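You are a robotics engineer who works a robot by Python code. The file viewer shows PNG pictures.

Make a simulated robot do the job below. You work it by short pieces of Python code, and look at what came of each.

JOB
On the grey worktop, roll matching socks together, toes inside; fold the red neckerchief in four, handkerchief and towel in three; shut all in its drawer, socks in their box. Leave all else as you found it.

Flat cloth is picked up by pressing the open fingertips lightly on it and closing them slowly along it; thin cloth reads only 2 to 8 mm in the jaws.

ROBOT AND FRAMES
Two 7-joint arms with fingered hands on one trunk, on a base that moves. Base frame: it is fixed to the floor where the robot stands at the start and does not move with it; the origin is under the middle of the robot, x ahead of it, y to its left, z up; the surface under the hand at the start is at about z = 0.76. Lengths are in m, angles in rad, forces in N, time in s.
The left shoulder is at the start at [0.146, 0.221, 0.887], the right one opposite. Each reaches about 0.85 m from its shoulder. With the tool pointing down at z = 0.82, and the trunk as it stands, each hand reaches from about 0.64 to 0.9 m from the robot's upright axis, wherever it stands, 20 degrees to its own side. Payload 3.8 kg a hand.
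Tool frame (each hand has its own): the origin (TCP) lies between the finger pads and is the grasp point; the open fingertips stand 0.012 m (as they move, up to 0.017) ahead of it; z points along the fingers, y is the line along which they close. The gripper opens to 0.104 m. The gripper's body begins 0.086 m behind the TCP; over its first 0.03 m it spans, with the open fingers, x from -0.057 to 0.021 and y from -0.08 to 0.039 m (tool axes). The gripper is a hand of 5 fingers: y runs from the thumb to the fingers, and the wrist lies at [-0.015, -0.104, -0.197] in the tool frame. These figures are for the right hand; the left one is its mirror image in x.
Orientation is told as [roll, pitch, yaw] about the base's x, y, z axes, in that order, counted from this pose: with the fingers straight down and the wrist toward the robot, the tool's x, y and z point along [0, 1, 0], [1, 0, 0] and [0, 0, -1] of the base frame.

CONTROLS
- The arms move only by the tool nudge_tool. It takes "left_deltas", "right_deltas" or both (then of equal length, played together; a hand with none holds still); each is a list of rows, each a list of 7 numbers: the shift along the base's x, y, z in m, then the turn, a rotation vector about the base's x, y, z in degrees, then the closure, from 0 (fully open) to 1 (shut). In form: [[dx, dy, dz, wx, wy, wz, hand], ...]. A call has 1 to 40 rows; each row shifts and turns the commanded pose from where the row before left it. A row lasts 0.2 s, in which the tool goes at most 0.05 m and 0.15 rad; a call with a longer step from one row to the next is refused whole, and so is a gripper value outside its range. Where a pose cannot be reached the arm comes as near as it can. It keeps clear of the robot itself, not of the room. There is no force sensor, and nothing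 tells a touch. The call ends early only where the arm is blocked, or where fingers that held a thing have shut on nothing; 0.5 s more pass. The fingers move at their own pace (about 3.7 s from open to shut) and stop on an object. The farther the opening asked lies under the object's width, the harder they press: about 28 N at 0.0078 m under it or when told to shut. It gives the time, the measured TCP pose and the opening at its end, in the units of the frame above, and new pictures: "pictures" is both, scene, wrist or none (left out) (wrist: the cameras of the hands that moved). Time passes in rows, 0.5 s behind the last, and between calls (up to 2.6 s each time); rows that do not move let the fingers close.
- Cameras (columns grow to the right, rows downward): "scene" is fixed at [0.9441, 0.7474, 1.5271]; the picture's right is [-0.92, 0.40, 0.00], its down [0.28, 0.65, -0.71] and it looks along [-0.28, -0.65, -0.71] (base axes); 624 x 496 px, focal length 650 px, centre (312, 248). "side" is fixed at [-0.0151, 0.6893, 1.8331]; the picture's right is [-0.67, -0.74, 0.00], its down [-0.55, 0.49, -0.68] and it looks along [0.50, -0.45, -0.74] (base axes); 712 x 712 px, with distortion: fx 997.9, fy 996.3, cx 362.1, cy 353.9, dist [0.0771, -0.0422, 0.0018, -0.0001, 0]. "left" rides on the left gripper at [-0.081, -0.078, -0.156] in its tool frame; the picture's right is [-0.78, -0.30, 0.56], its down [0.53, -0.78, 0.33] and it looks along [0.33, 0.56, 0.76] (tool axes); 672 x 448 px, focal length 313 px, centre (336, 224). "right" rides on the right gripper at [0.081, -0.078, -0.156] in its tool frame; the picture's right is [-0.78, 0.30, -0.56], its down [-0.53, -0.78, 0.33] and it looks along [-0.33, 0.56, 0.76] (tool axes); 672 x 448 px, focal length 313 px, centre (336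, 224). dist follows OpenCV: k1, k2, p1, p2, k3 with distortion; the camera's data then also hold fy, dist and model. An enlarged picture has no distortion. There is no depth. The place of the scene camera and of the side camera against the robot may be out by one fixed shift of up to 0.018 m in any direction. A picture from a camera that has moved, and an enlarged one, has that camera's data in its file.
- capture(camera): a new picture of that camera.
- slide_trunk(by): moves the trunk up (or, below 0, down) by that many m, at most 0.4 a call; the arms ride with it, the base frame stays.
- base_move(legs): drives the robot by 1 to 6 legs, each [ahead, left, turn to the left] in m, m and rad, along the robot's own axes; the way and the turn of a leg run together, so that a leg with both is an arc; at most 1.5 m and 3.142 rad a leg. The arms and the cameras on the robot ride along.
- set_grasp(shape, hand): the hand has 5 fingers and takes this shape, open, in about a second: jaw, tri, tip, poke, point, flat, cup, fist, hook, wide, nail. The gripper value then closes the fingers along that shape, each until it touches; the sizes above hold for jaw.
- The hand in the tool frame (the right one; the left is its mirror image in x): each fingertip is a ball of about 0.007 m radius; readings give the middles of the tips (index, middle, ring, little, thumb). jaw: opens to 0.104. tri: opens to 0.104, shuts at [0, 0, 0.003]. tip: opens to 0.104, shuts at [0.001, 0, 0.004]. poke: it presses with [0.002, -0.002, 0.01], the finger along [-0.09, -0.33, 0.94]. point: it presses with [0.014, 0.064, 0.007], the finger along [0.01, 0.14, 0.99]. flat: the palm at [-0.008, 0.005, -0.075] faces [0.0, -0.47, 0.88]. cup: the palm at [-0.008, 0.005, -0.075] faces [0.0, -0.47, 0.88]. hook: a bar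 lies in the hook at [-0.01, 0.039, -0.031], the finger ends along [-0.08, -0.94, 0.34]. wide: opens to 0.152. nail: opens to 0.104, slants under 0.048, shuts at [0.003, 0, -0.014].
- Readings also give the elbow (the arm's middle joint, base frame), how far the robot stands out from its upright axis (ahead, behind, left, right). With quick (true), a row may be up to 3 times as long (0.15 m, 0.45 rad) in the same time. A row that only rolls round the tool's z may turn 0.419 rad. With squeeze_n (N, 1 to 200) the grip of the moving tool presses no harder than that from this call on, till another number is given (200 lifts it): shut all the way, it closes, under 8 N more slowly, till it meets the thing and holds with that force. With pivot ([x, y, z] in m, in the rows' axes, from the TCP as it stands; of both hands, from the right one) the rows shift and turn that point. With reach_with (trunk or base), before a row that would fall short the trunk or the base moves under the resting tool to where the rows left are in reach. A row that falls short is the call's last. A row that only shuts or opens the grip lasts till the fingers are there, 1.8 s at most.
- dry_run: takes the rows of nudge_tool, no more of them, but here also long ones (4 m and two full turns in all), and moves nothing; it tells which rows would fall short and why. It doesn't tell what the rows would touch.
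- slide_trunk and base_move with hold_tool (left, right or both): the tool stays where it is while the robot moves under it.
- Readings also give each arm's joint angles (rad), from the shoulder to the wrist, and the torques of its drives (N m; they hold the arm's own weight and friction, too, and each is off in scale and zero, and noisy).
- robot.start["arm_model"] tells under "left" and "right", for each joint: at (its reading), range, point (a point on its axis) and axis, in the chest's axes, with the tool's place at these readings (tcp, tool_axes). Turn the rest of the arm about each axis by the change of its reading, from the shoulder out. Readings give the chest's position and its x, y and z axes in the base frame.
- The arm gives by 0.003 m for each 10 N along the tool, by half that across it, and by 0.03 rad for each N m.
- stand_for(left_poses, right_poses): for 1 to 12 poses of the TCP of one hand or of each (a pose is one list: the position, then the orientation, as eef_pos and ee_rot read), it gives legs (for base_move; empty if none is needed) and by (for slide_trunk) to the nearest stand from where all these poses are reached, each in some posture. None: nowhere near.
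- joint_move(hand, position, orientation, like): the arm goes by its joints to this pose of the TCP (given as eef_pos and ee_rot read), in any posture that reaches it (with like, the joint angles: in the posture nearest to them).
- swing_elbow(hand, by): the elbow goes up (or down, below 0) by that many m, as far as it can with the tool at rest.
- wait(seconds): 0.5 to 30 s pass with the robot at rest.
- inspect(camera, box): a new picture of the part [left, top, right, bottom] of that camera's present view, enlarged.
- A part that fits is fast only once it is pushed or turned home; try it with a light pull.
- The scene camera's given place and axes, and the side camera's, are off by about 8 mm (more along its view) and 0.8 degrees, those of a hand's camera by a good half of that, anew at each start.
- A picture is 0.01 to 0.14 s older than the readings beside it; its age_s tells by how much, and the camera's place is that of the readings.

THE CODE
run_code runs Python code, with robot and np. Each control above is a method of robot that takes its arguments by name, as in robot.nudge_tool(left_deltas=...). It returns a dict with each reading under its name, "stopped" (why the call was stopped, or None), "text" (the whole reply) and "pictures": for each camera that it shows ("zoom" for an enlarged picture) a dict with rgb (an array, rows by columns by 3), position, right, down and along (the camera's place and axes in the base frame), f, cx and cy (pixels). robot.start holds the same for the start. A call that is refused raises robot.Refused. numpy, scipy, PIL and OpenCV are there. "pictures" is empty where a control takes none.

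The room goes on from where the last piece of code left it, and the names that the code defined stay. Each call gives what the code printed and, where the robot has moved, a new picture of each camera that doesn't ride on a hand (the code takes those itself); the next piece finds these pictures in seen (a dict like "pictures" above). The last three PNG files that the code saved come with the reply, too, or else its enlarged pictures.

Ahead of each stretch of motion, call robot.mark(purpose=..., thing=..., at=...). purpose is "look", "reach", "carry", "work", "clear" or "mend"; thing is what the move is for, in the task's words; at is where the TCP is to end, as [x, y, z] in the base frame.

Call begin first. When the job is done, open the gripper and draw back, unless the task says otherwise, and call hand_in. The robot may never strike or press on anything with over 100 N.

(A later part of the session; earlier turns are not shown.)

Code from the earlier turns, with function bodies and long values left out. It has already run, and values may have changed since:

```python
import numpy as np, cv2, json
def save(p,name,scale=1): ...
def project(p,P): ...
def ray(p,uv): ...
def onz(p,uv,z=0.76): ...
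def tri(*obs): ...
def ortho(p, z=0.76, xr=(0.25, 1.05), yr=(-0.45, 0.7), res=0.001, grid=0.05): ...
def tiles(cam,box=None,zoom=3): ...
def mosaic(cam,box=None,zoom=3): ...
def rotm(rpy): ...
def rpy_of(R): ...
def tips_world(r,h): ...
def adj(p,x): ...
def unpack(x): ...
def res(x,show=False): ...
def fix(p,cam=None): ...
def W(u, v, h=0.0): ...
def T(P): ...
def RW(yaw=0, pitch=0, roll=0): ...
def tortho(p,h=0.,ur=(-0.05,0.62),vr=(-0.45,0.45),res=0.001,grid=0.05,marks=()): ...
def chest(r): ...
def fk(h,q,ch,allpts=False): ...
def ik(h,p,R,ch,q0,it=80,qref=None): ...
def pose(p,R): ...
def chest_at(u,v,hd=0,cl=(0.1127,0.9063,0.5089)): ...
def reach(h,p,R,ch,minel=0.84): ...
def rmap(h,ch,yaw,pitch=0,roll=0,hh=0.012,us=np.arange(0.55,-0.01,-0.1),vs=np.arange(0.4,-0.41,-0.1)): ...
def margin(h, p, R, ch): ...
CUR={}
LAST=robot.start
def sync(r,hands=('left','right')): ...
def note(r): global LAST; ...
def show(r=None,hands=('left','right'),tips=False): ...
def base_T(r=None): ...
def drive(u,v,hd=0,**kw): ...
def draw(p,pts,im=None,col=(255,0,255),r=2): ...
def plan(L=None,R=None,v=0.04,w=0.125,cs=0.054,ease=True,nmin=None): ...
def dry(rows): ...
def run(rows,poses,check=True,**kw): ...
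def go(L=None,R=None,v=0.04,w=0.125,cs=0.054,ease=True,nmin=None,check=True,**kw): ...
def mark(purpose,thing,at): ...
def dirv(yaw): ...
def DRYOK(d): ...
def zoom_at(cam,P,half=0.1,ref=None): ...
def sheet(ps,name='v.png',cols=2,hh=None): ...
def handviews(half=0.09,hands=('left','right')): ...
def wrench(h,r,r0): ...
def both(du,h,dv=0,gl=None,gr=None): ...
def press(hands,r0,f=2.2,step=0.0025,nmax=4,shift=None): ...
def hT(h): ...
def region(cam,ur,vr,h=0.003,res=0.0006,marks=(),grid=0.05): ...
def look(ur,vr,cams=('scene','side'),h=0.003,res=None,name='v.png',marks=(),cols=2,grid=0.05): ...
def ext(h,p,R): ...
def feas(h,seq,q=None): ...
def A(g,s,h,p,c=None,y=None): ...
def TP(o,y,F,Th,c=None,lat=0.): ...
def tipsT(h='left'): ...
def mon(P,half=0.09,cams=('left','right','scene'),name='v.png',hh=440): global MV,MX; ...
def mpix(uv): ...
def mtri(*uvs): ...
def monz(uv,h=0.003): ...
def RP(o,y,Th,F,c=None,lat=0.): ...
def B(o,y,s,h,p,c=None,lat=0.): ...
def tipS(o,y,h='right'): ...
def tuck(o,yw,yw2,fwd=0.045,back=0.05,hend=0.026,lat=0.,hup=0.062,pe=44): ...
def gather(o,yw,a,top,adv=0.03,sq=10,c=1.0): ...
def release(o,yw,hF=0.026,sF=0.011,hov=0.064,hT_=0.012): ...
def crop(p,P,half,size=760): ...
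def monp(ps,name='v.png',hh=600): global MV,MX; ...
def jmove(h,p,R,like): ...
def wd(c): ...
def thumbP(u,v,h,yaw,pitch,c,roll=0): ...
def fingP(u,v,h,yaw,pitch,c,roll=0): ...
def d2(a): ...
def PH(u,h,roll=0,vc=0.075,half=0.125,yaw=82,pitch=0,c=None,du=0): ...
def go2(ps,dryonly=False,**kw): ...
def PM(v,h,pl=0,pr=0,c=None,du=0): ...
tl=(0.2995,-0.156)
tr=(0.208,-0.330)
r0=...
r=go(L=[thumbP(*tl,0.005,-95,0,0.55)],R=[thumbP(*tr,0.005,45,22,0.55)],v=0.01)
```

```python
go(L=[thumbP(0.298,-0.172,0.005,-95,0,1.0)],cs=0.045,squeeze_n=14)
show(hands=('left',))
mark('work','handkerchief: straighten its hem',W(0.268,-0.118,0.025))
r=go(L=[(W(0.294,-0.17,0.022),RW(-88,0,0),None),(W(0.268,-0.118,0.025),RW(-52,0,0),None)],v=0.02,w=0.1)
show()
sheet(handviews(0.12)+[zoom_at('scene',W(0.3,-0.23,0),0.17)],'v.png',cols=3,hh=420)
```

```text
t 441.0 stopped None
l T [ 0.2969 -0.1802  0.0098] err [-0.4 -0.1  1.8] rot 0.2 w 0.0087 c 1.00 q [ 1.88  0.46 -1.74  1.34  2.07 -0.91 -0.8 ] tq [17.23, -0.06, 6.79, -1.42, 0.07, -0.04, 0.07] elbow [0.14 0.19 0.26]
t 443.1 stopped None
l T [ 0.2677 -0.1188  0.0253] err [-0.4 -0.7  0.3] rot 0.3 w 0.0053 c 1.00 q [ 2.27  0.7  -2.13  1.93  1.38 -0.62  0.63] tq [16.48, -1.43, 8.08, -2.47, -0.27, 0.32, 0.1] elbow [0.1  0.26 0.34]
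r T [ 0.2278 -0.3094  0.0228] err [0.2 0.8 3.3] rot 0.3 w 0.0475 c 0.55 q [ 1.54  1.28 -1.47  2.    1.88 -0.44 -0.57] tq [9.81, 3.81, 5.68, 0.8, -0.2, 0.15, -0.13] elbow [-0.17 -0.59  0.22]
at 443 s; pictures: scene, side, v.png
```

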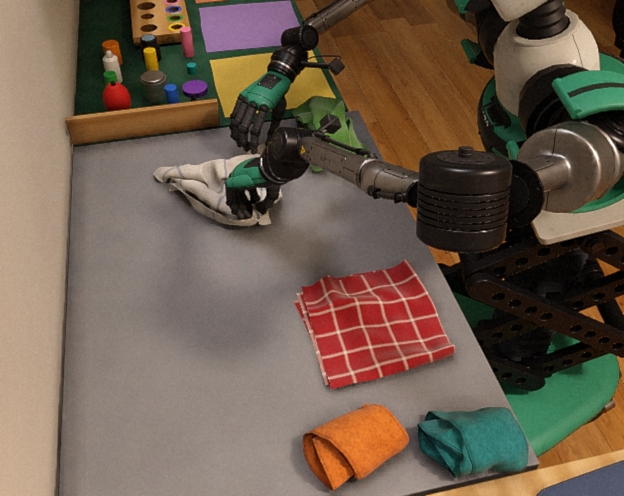

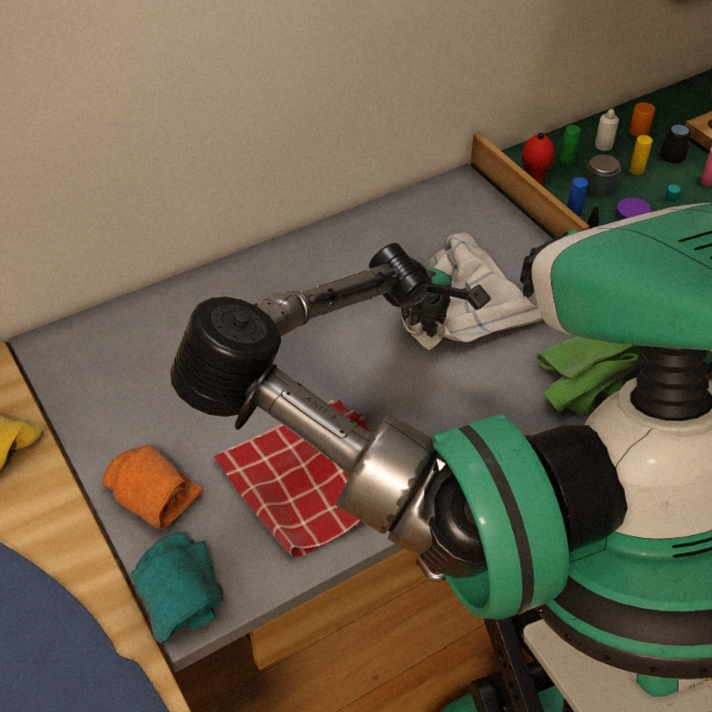

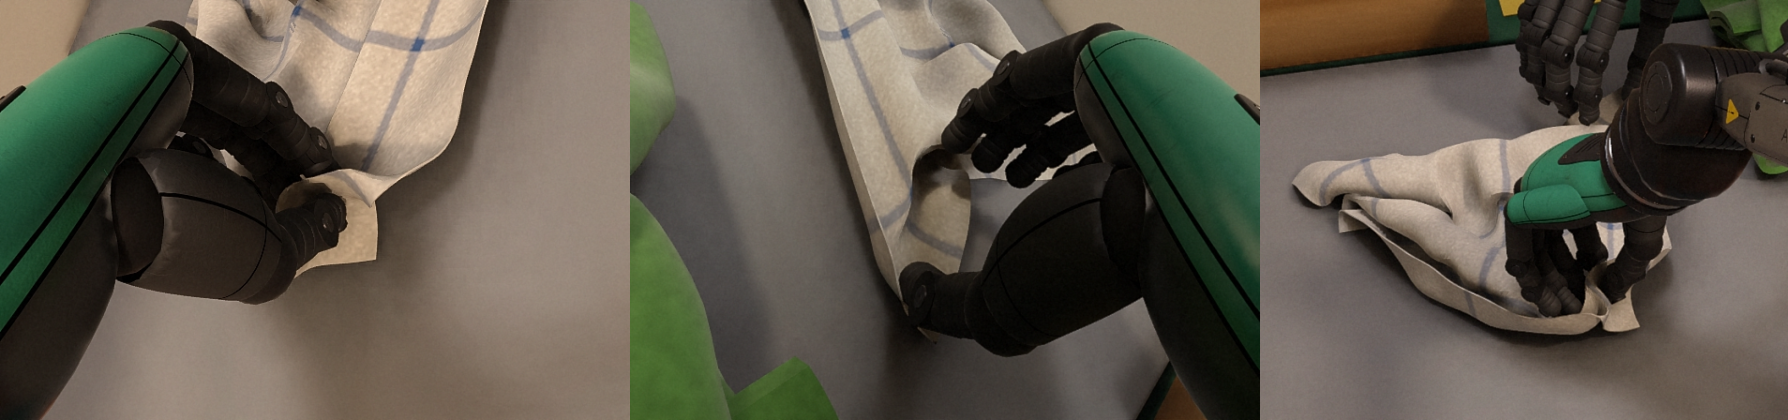

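```python
print(tipsT('right').round(3))
sheet([zoom_at('right',W(0.23,-0.29,0),0.09),zoom_at('left',W(0.23,-0.29,0),0.10)],'v.png',cols=2,hh=520)
look((0.15,0.46),(-0.38,-0.06),cams=('left','right'),h=0.006,name='o.png',cols=2)
```

```text
[[ 0.243 -0.284  0.03 ]
 [ 0.256 -0.295  0.031]
 [ 0.267 -0.308  0.035]
 [ 0.277 -0.321  0.046]
 [ 0.209 -0.328  0.008]]
at 443 s; pictures: v.png, o.png
```

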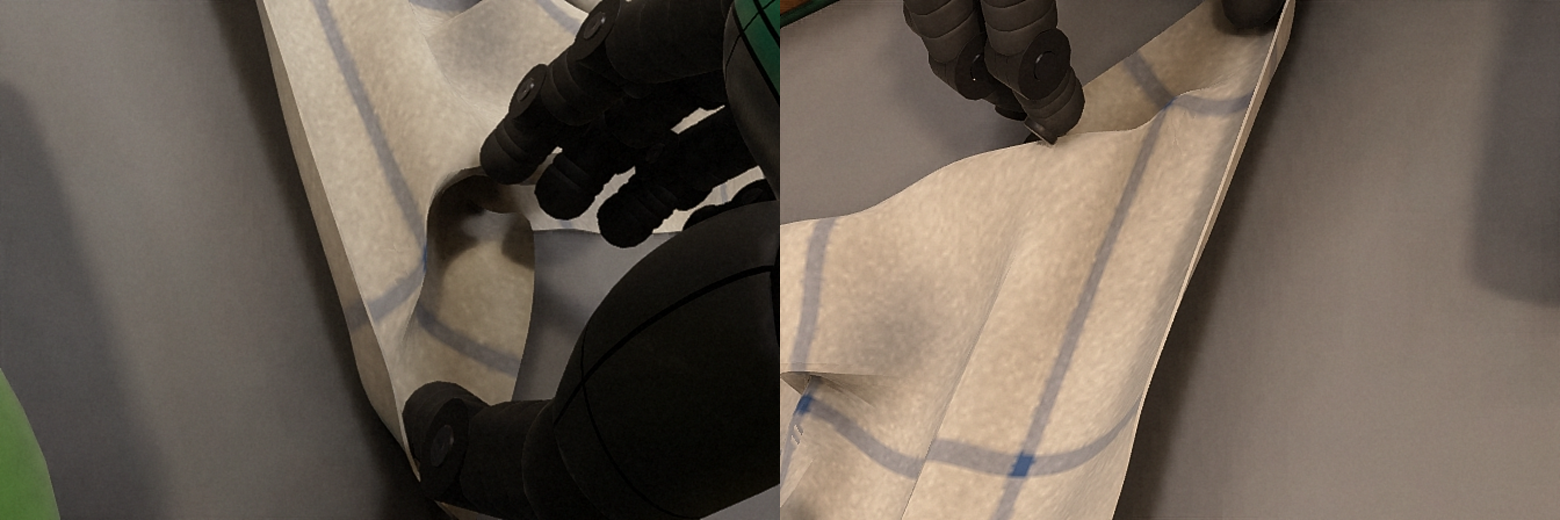

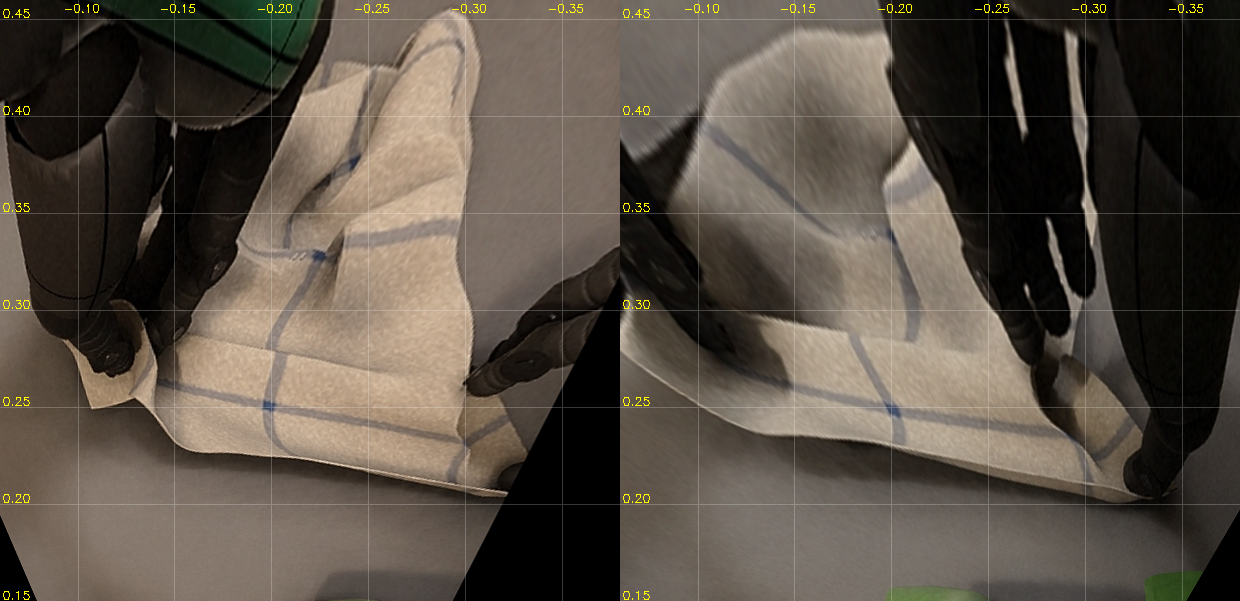

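```python
mark('reach','handkerchief corner',thumbP(0.208,-0.329,0.005,37,0,0.6)[0])
r0=LAST
r=go(R=[thumbP(0.208,-0.329,0.005,37,12,0.6),thumbP(0.208,-0.329,0.005,37,-0.5,0.6)],w=0.08)
print(wrench('right',r,r0).round(1)); print(tipsT('right').round(4))
sheet([zoom_at('right',W(0.23,-0.30,0),0.08),zoom_at('left',W(0.23,-0.29,0),0.10)],'v.png',cols=2,hh=460)
```

```text
STOPPED stopped in row 5 (right hand): the held thing left the tool; the commanded pose is now the measured one
Traceback (most recent call last):
  File "code149", line 3, in <module>
    r=go(R=[thumbP(0.208,-0.329,0.005,37,12,0.6),thumbP(0.208,-0.329,0.005,37,-0.5,0.6)],w=0.08)
  File "code13", line 48, in go
    return run(*plan(L,R,v,w,cs,ease,nmin),check=check,**kw)
  File "code13", line 45, in run
    print('STOPPED',r['stopped']); sync(r,list(rows)); raise RuntimeError('stopped')
                                                       ^^^^^^^^^^^^^^^^^^^^^^^^^^^^^
RuntimeError: stopped
at 445 s; pictures: scene, side
```

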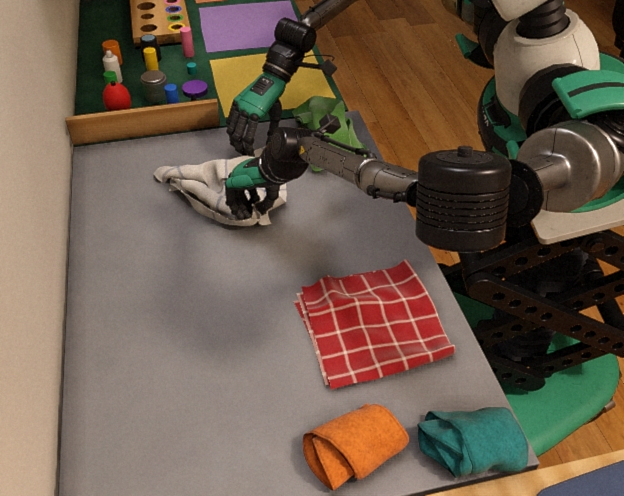

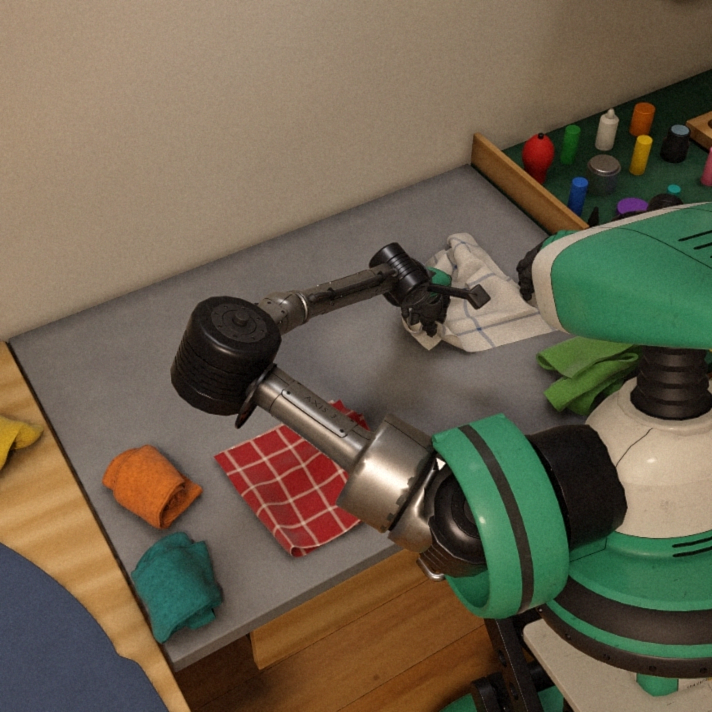

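```python
CUR['right'][2]=0.6
show(); print(tipsT('right').round(4))
sheet([zoom_at('right',W(0.23,-0.30,0),0.09),zoom_at('left',W(0.23,-0.28,0),0.11)],'v.png',cols=2,hh=460)
look((0.15,0.46),(-0.38,-0.06),cams=('left','right'),h=0.006,name='o.png',cols=2)
```

```text
t 444.8 stopped stopped in row 5 (right hand): the held thing left the tool; the commanded pose is now the measured one
l T [ 0.268  -0.1189  0.0249] err [-0.2 -0.9 -0.1] rot 0.3 w 0.0049 c 1.00 q [ 2.27  0.69 -2.13  1.92  1.38 -0.62  0.62] tq [16.75, -0.86, 8.66, -2.18, -0.22, 0.49, 0.06] elbow [0.1  0.26 0.34]
r T [ 0.2306 -0.3114  0.0162] err [0. 0. 0.] rot 0.0 w 0.0426 c 0.60 q [ 1.72  1.18 -1.59  2.02  1.43 -0.66  0.03] tq [11.04, 1.44, 6.47, 0.5, -0.15, 0.47, -0.15] elbow [-0.14 -0.58  0.24]
[[ 0.249  -0.2898  0.0166]
 [ 0.2599 -0.3028  0.0163]
 [ 0.2688 -0.3162  0.0207]
 [ 0.2783 -0.3277  0.0315]
 [ 0.2067 -0.3292  0.0085]]
at 445 s; pictures: v.png, o.png
```

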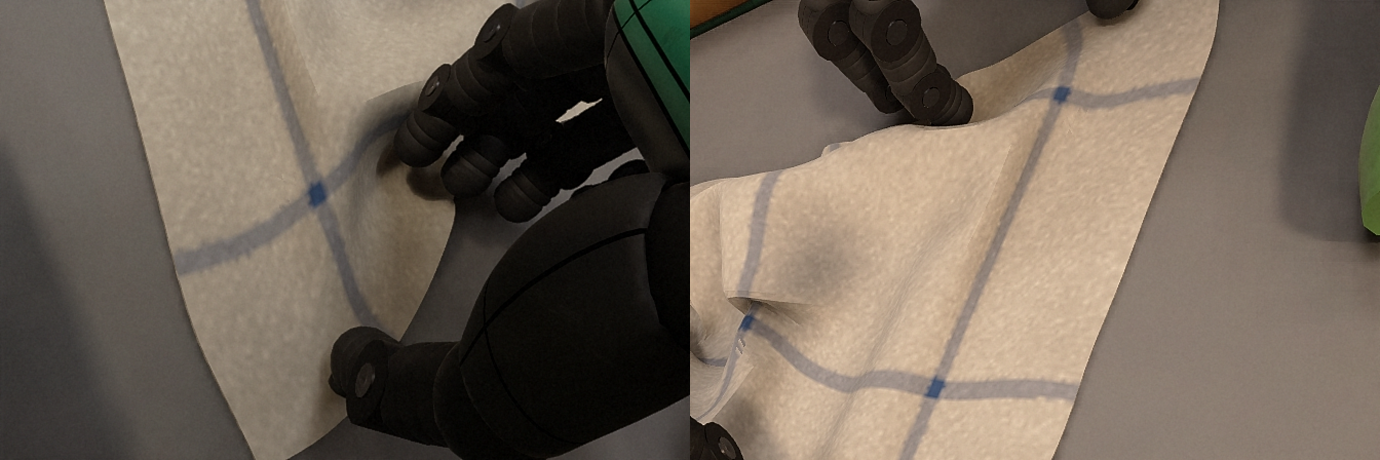

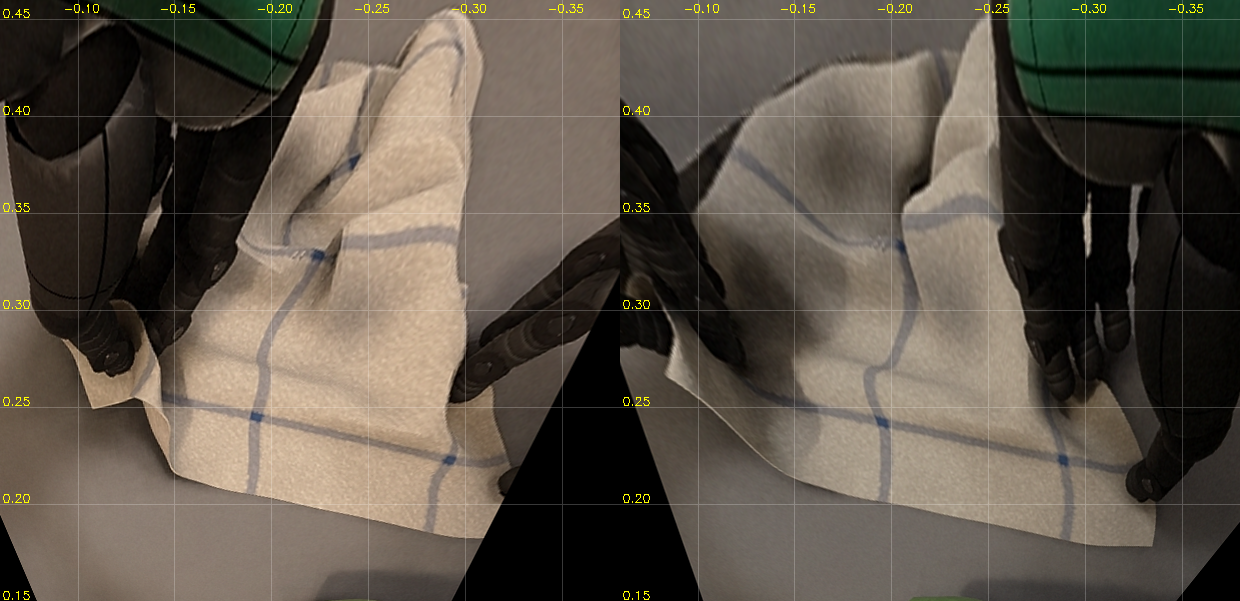

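```python
tr=(0.194,-0.322)
r0=go(R=[thumbP(0.203,-0.327,0.017,37,4,0.57),thumbP(*tr,0.016,37,0,0.57)],v=0.012)
r=go(R=[thumbP(*tr,0.005,37,-0.5,0.57)],v=0.01)
print(wrench('right',r,r0).round(1)); print(tipsT('right').round(4))
sheet([zoom_at('right',W(0.22,-0.30,0),0.08),zoom_at('left',W(0.22,-0.29,0),0.10)],'v.png',cols=2,hh=460)
```

```text
[ 0.7 -1.2  7. ]
[[ 0.2382 -0.2813  0.0067]
 [ 0.248  -0.2952  0.0073]
 [ 0.2584 -0.3068  0.0107]
 [ 0.2693 -0.3175  0.0233]
 [ 0.1936 -0.3215  0.0079]]
at 447 s; pictures: scene, side, v.png
```

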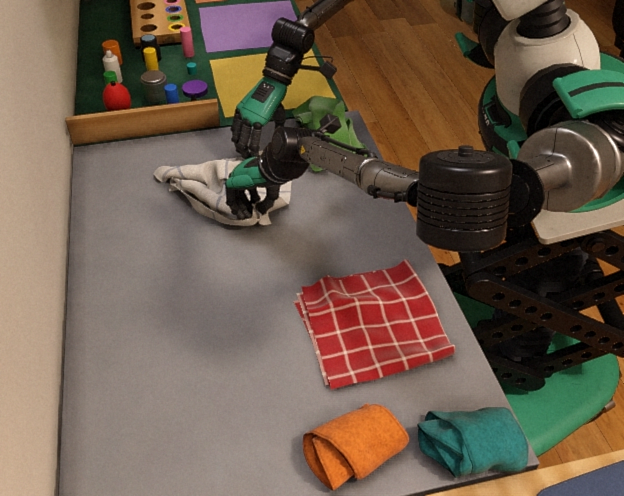

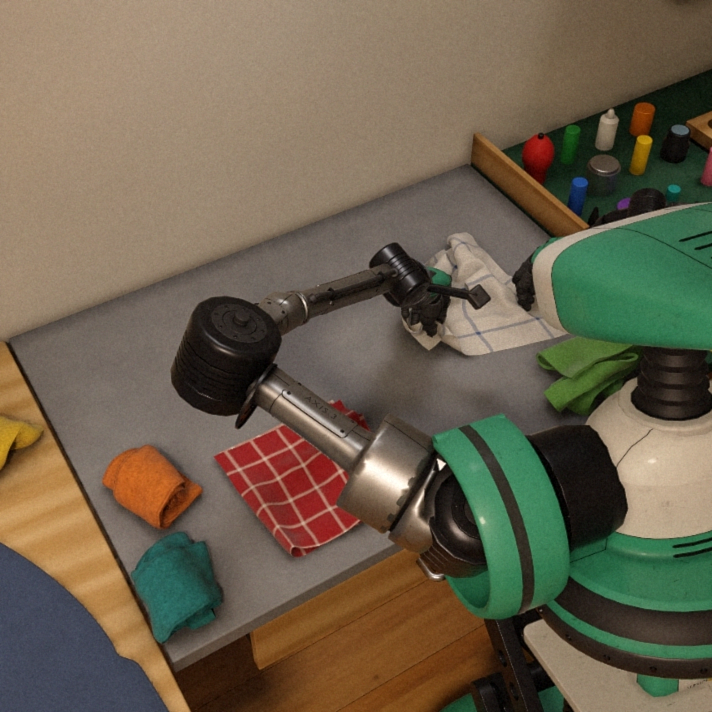

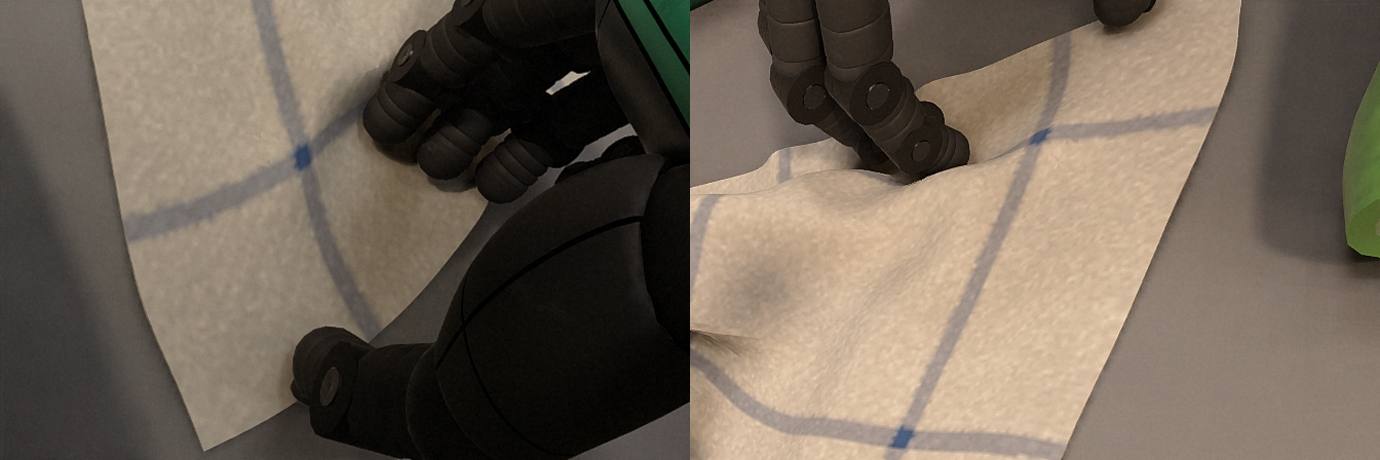

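```python
m=np.array(tr)+0.036*d2(37)
go(R=[thumbP(m[0],m[1],0.0056,37,-0.5,1.0)],cs=0.045,squeeze_n=14)
show(hands=('right',))
mark('work','handkerchief: lift and spread it',W(0.33,-0.1,0.3))
go(L=[(W(0.262,-0.118,0.05),RW(-50,0,0),None)],R=[(W(0.238,-0.296,0.05),RW(40,0,0),None)],v=0.02)
show()
sheet(handviews(0.12)+[zoom_at('scene',W(0.3,-0.23,0),0.17)],'v.png',cols=3,hh=420)
```

```text
t 449.8 stopped None
r T [ 0.2283 -0.2949  0.0105] err [-0.8  0.8  2. ] rot 0.6 w 0.0053 c 1.00 q [ 1.75  1.07 -1.58  1.97  1.4  -0.84  0.12] tq [10.9, 0.78, 5.08, -0.01, -0.29, 0.06, -0.16] elbow [-0.11 -0.57  0.24]
STOPPED stopped in row 4 (right hand): the held thing left the tool; the commanded pose is now the measured one
Traceback (most recent call last):
  File "code152", line 5, in <module>
    go(L=[(W(0.262,-0.118,0.05),RW(-50,0,0),None)],R=[(W(0.238,-0.296,0.05),RW(40,0,0),None)],v=0.02)
    ~~^^^^^^^^^^^^^^^^^^^^^^^^^^^^^^^^^^^^^^^^^^^^^^^^^^^^^^^^^^^^^^^^^^^^^^^^^^^^^^^^^^^^^^^^^^^^^^^
  File "code13", line 48, in go
    return run(*plan(L,R,v,w,cs,ease,nmin),check=check,**kw)
  File "code13", line 45, in run
    print('STOPPED',r['stopped']); sync(r,list(rows)); raise RuntimeError('stopped')
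                                                       ^^^^^^^^^^^^^^^^^^^^^^^^^^^^^
RuntimeError: stopped
at 451 s; pictures: scene, side
```

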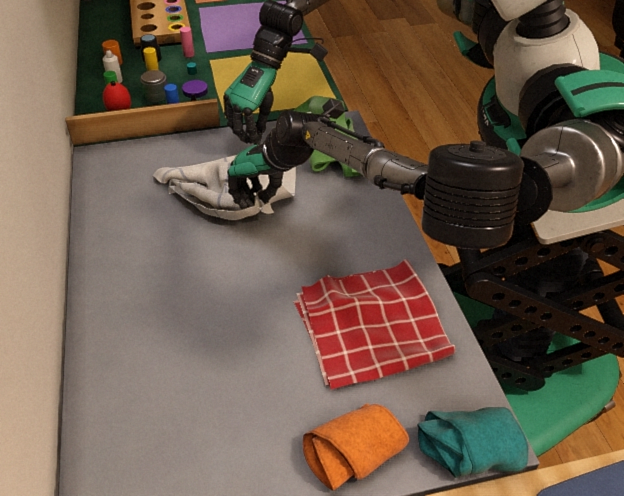

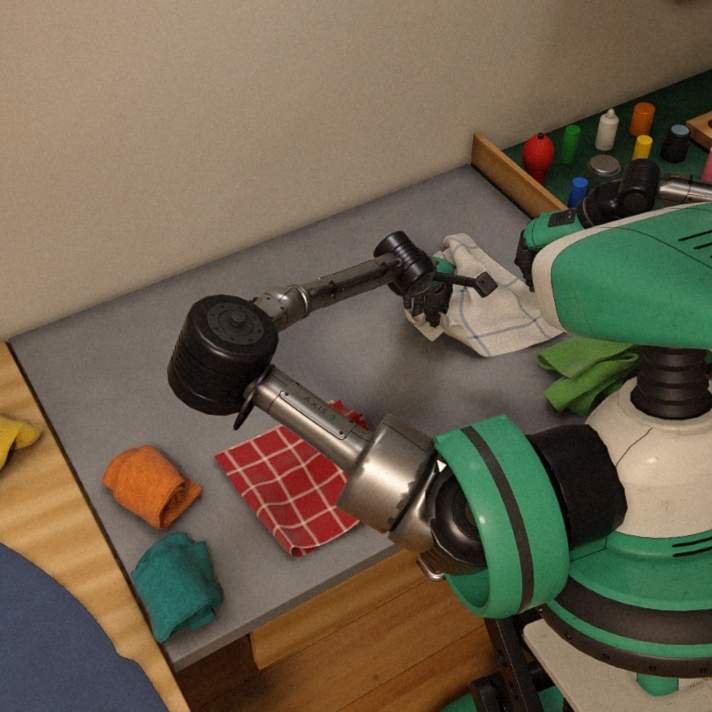

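```python
show(); print(tipsT('right').round(4))
sheet([zoom_at('right',W(0.22,-0.30,0),0.10),zoom_at('left',W(0.22,-0.27,0),0.13)],'v.png',cols=2,hh=460)
look((0.12,0.46),(-0.38,-0.06),cams=('left','right'),h=0.003,name='o.png',cols=2)
```

```text
t 451.2 stopped stopped in row 4 (right hand): the held thing left the tool; the commanded pose is now the measured one
l T [ 0.2623 -0.1188  0.05  ] err [0. 0. 0.] rot 0.0 w 0.0049 c 1.00 q [ 2.31  0.71 -2.1   1.96  1.4  -0.67  0.66] tq [15.52, -1.9, 8.37, -2.92, -0.26, 0.52, 0.11] elbow [0.1  0.27 0.35]
r T [ 0.2373 -0.2965  0.0493] err [0. 0. 0.] rot 0.0 w 0.0 c 1.00 q [ 1.8   1.05 -1.52  1.94  1.52 -0.92  0.02] tq [13.67, 1.01, 7.85, 0.21, -0.1, 0.71, -0.06] elbow [-0.1  -0.57  0.25]
[[ 0.2372 -0.2895  0.0459]
 [ 0.2478 -0.3022  0.0452]
 [ 0.2566 -0.3149  0.0489]
 [ 0.2689 -0.3269  0.0611]
 [ 0.2339 -0.2989  0.0465]]
at 451 s; pictures: v.png, o.png
```

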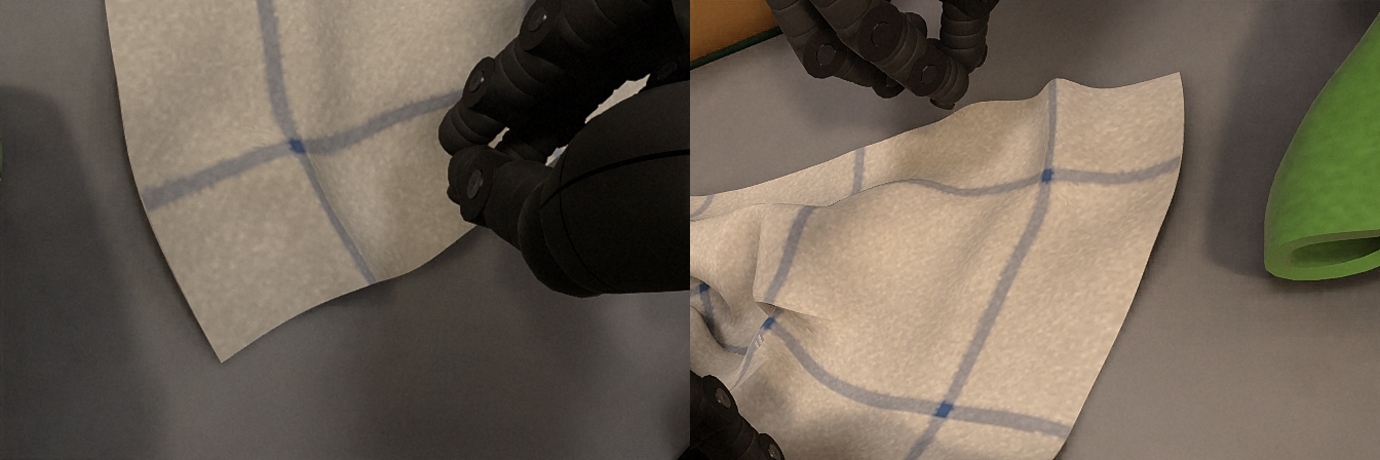

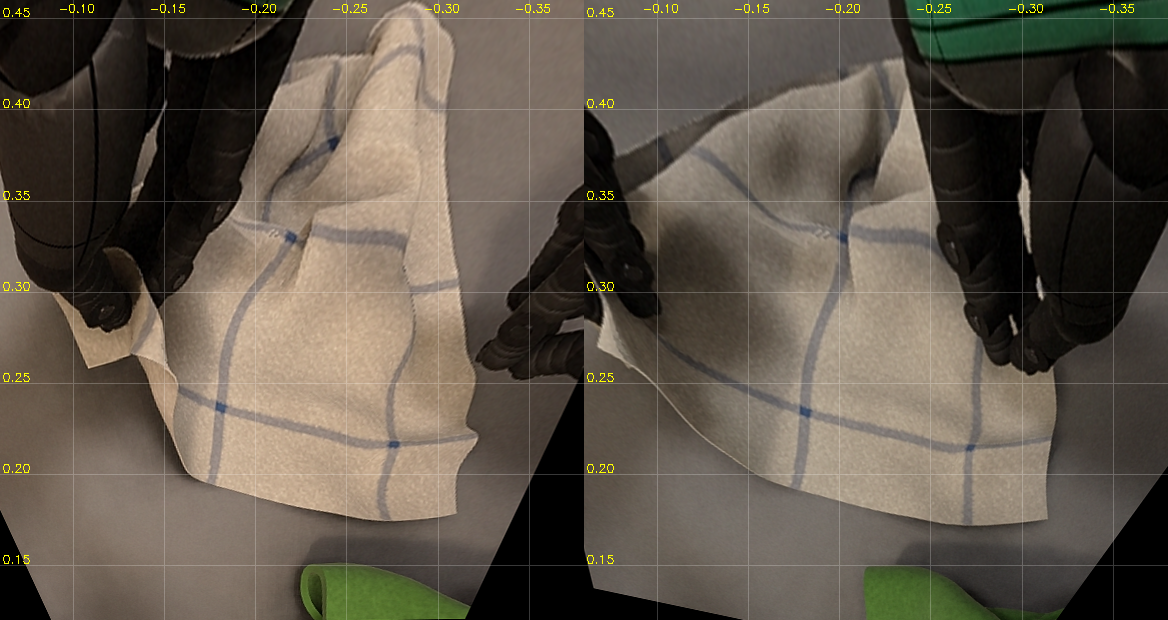

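```python
tr=(0.194,-0.2965)
mark('mend','handkerchief corner: pinch again',thumbP(*tr,0.005,44,0,0.45)[0])
r0=go(R=[thumbP(tr[0]+0.006,tr[1]+0.003,0.04,44,0,0.5),thumbP(*tr,0.015,44,0,0.45)],v=0.02,cs=0.07)
r=go(R=[thumbP(*tr,0.0055,44,0,0.45)],v=0.01)
print(wrench('right',r,r0).round(1)); print(tipsT('right').round(4))
sheet([zoom_at('right',W(0.22,-0.28,0),0.09),zoom_at('left',W(0.22,-0.27,0),0.11)],'v.png',cols=2,hh=460)
```

```text
[-0.5 -0.2  5.1]
[[ 0.2423 -0.242   0.0071]
 [ 0.2535 -0.2537  0.0072]
 [ 0.2664 -0.2644  0.0104]
 [ 0.277  -0.2743  0.0228]
 [ 0.1956 -0.2954  0.0071]]
at 454 s; pictures: scene, side, v.png
```

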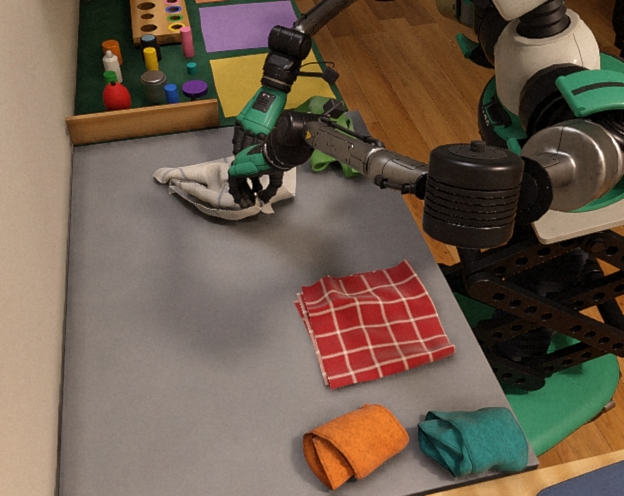

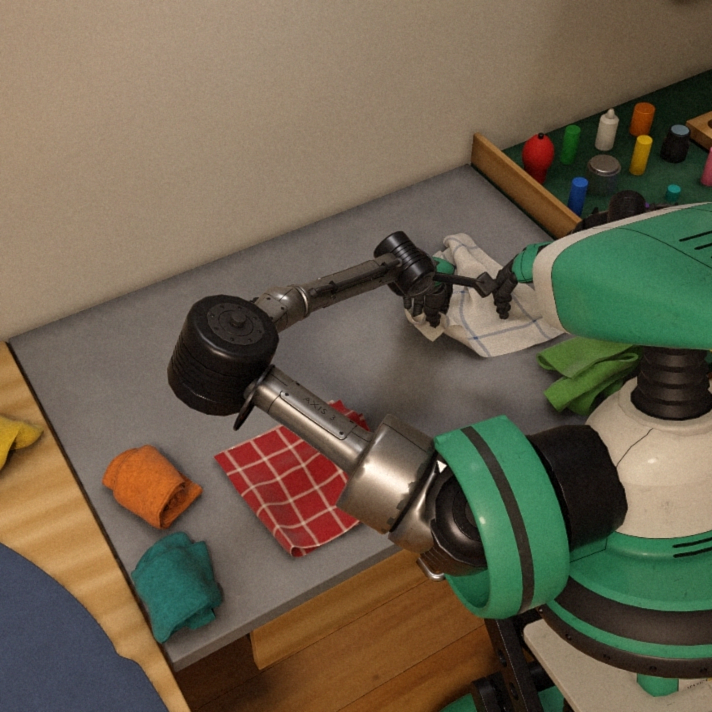

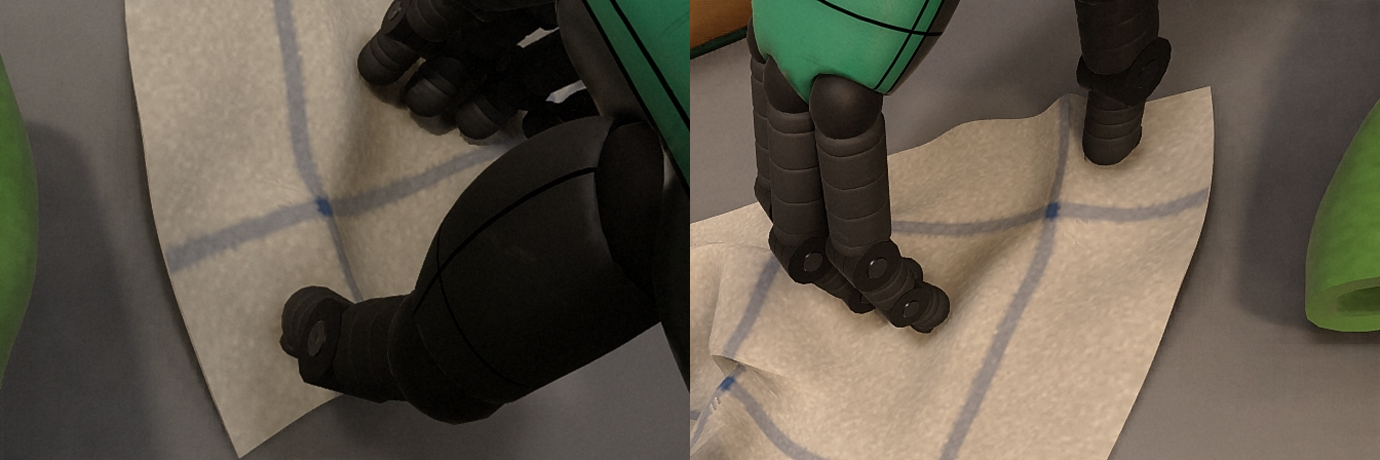

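```python
m=np.array(tr)+0.038*d2(44)
go(R=[thumbP(m[0],m[1],0.0055,44,0,1.0)],cs=0.045,squeeze_n=14)
show(hands=('right',)); print(tipsT('right').round(4))
sheet([zoom_at('right',W(0.225,-0.27,0),0.08),zoom_at('left',W(0.225,-0.27,0),0.09)],'v.png',cols=2,hh=460)
```

```text
t 458.9 stopped None
r T [ 0.2267 -0.2643  0.0099] err [-0.4  0.3  1.4] rot 0.1 w 0.0065 c 1.00 q [ 1.72  1.   -1.54  1.96  1.44 -0.86  0.03] tq [12.27, 0.68, 6.24, 0.53, -0.13, 0.44, -0.12] elbow [-0.09 -0.56  0.23]
[[ 0.2291 -0.255   0.007 ]
 [ 0.2391 -0.2673  0.0081]
 [ 0.249  -0.2793  0.0095]
 [ 0.2622 -0.2895  0.0214]
 [ 0.2267 -0.2644  0.0112]]
at 459 s; pictures: scene, side, v.png
```

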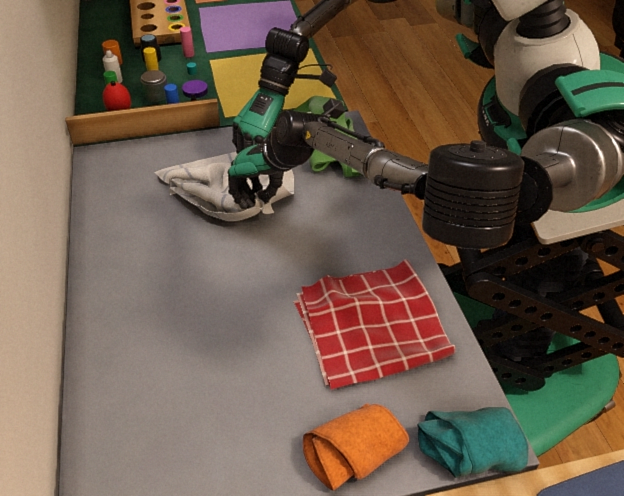

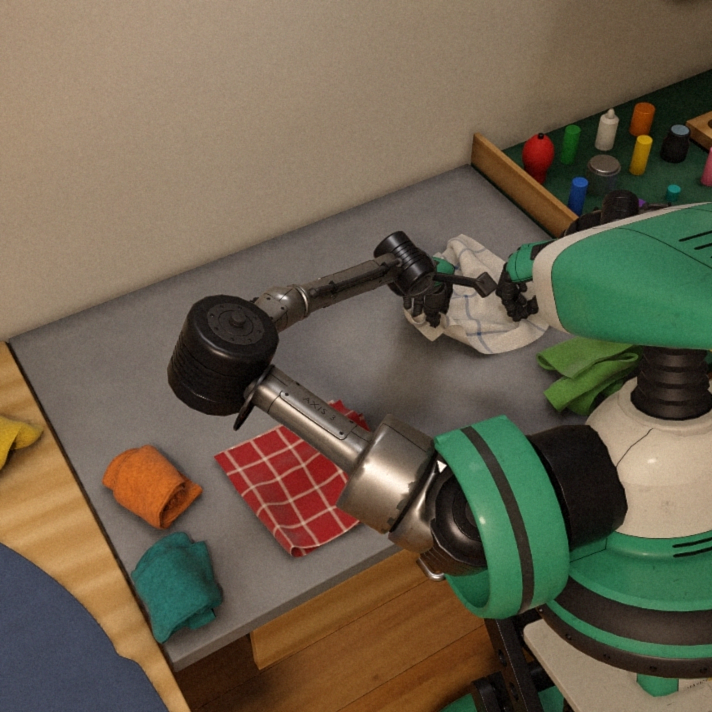

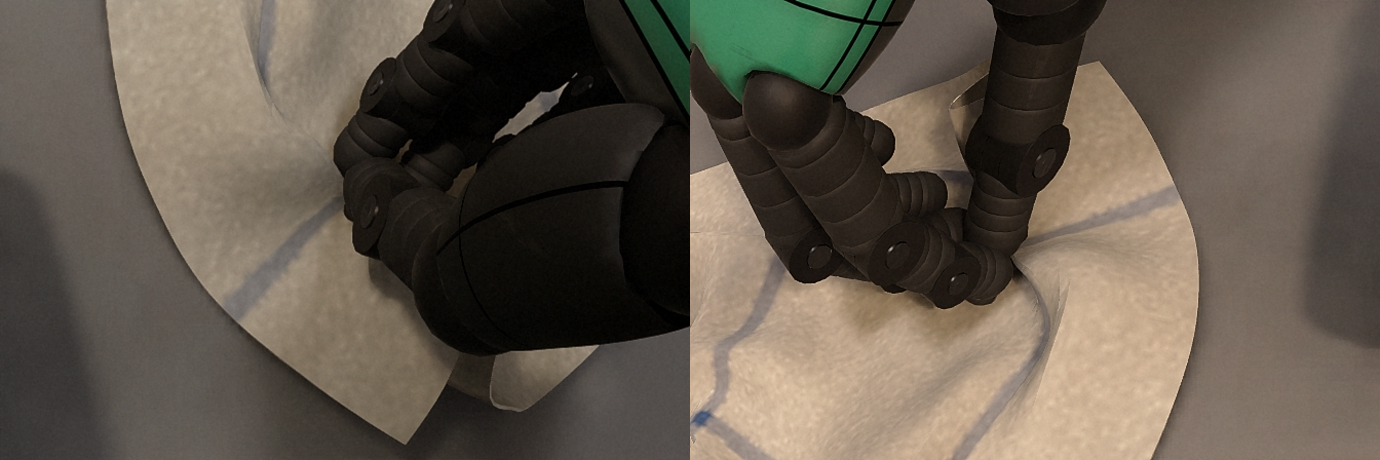

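```python
try:
    go(R=[(W(0.228,-0.266,0.03),None,None)],v=0.012)
except RuntimeError as e: print(e)
show(hands=('right',)); print(tipsT('right').round(4))
sheet([zoom_at('right',W(0.225,-0.27,0),0.09),zoom_at('left',W(0.225,-0.27,0),0.10)],'v.png',cols=2,hh=460)
```

```text
t 460.2 stopped None
r T [ 0.2275 -0.2657  0.03  ] err [-0.4  0.4  0. ] rot 0.1 w 0.0 c 1.00 q [ 1.78  1.   -1.55  1.96  1.48 -0.89  0.02] tq [13.89, 1.21, 7.99, 0.51, -0.01, 0.67, -0.09] elbow [-0.09 -0.56  0.24]
[[ 0.2292 -0.256   0.0258]
 [ 0.2392 -0.2694  0.0256]
 [ 0.248  -0.2848  0.0285]
 [ 0.2602 -0.2937  0.0416]
 [ 0.2237 -0.2692  0.0278]]
at 460 s; pictures: scene, side, v.png
```

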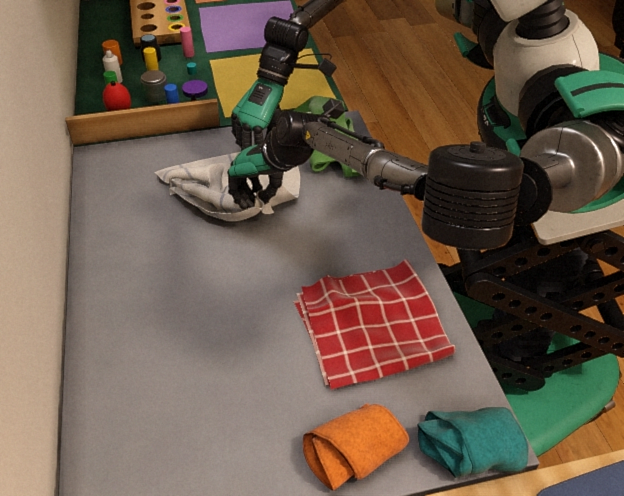

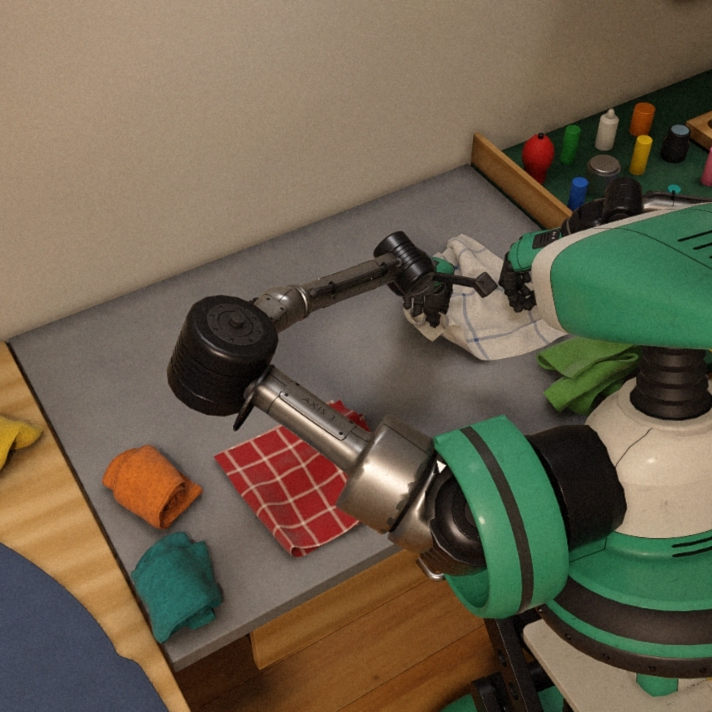

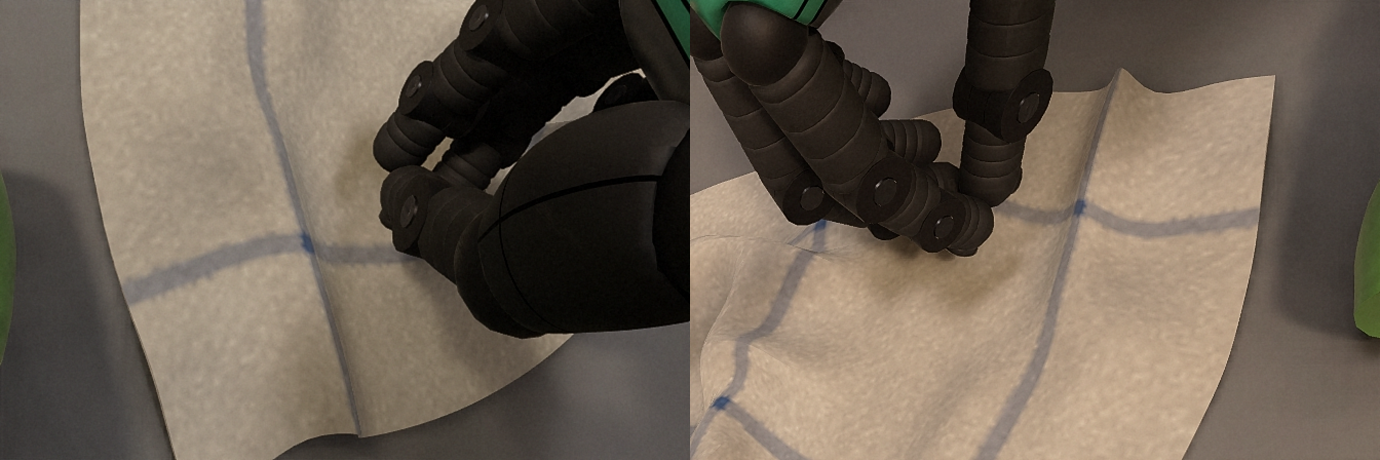

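```python
look((0.12,0.33),(-0.37,-0.15),cams=('left','right'),h=0.003,name='o.png',cols=2,grid=0.02)
```

```text
at 460 s; pictures: o.png
```

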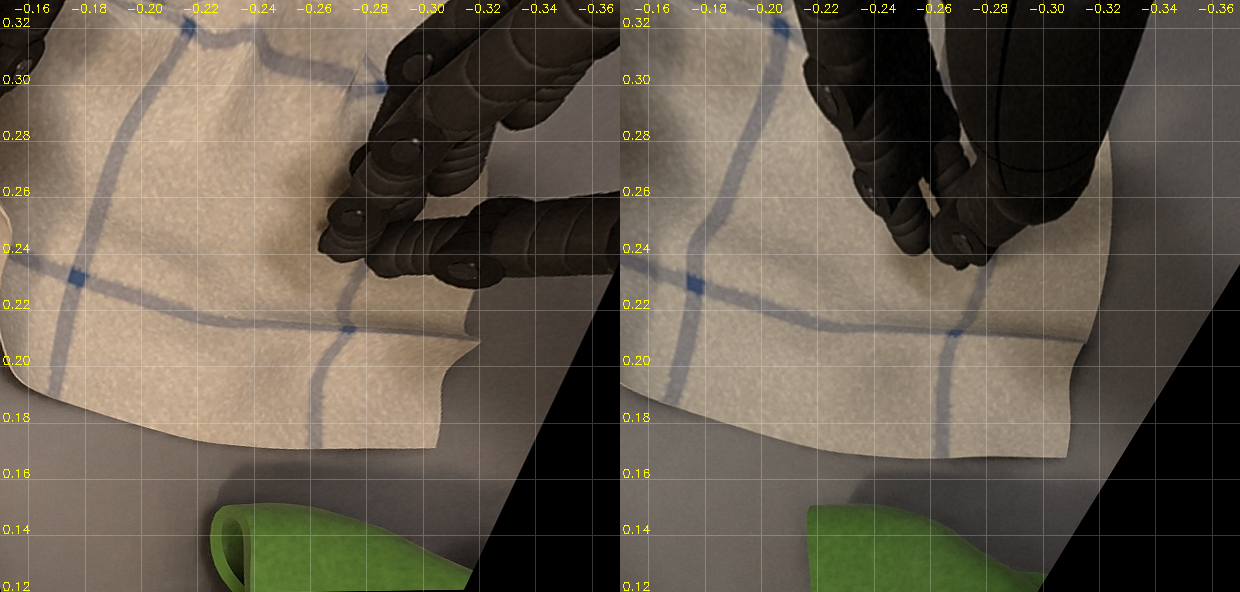

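```python
tr=(0.180,-0.286)
mark('mend','handkerchief corner: pinch across its ridge',thumbP(*tr,0.005,-2,1,0.56)[0])
r0=go(R=[(W(0.218,-0.278,0.045),RW(22,1,0),0.7),thumbP(*tr,0.03,0,1,0.56),thumbP(*tr,0.015,-2,1,0.56)],v=0.02,cs=0.07)
r=go(R=[thumbP(*tr,0.005,-2,1,0.56)],v=0.01)
print(wrench('right',r,r0).round(1)); print(tipsT('right').round(4))
a=zoom_at('right',W(0.21,-0.28,0),0.08)
m=np.array(tr)+0.012*d2(-2)
go(R=[thumbP(m[0],m[1],0.0047,-2,1,1.0)],cs=0.04,squeeze_n=14)
show(hands=('right',)); print(tipsT('right').round(4))
sheet([a,zoom_at('right',W(0.21,-0.28,0),0.08),zoom_at('left',W(0.21,-0.28,0),0.09)],'v.png',cols=3,hh=420)
```

```text
[-0.6 -0.4  6.2]
[[ 0.2399 -0.2814  0.0078]
 [ 0.2403 -0.2986  0.0084]
 [ 0.2404 -0.3149  0.013 ]
 [ 0.2412 -0.3305  0.0247]
 [ 0.18   -0.285   0.0078]]
t 466.4 stopped None
r T [ 0.2007 -0.2863  0.0105] err [0.8 0.3 2.7] rot 0.4 w 0.0076 c 1.00 q [ 1.72  1.04 -1.58  2.24  0.79 -1.21  1.21] tq [9.94, 1.28, 4.59, 1.17, 0.03, 0.01, -0.14] elbow [-0.1  -0.56  0.23]
[[ 0.2105 -0.281   0.0065]
 [ 0.2096 -0.2983  0.0082]
 [ 0.2052 -0.3152  0.0091]
 [ 0.2071 -0.3296  0.0229]
 [ 0.1958 -0.2843  0.0111]]
at 466 s; pictures: scene, side, v.png
```

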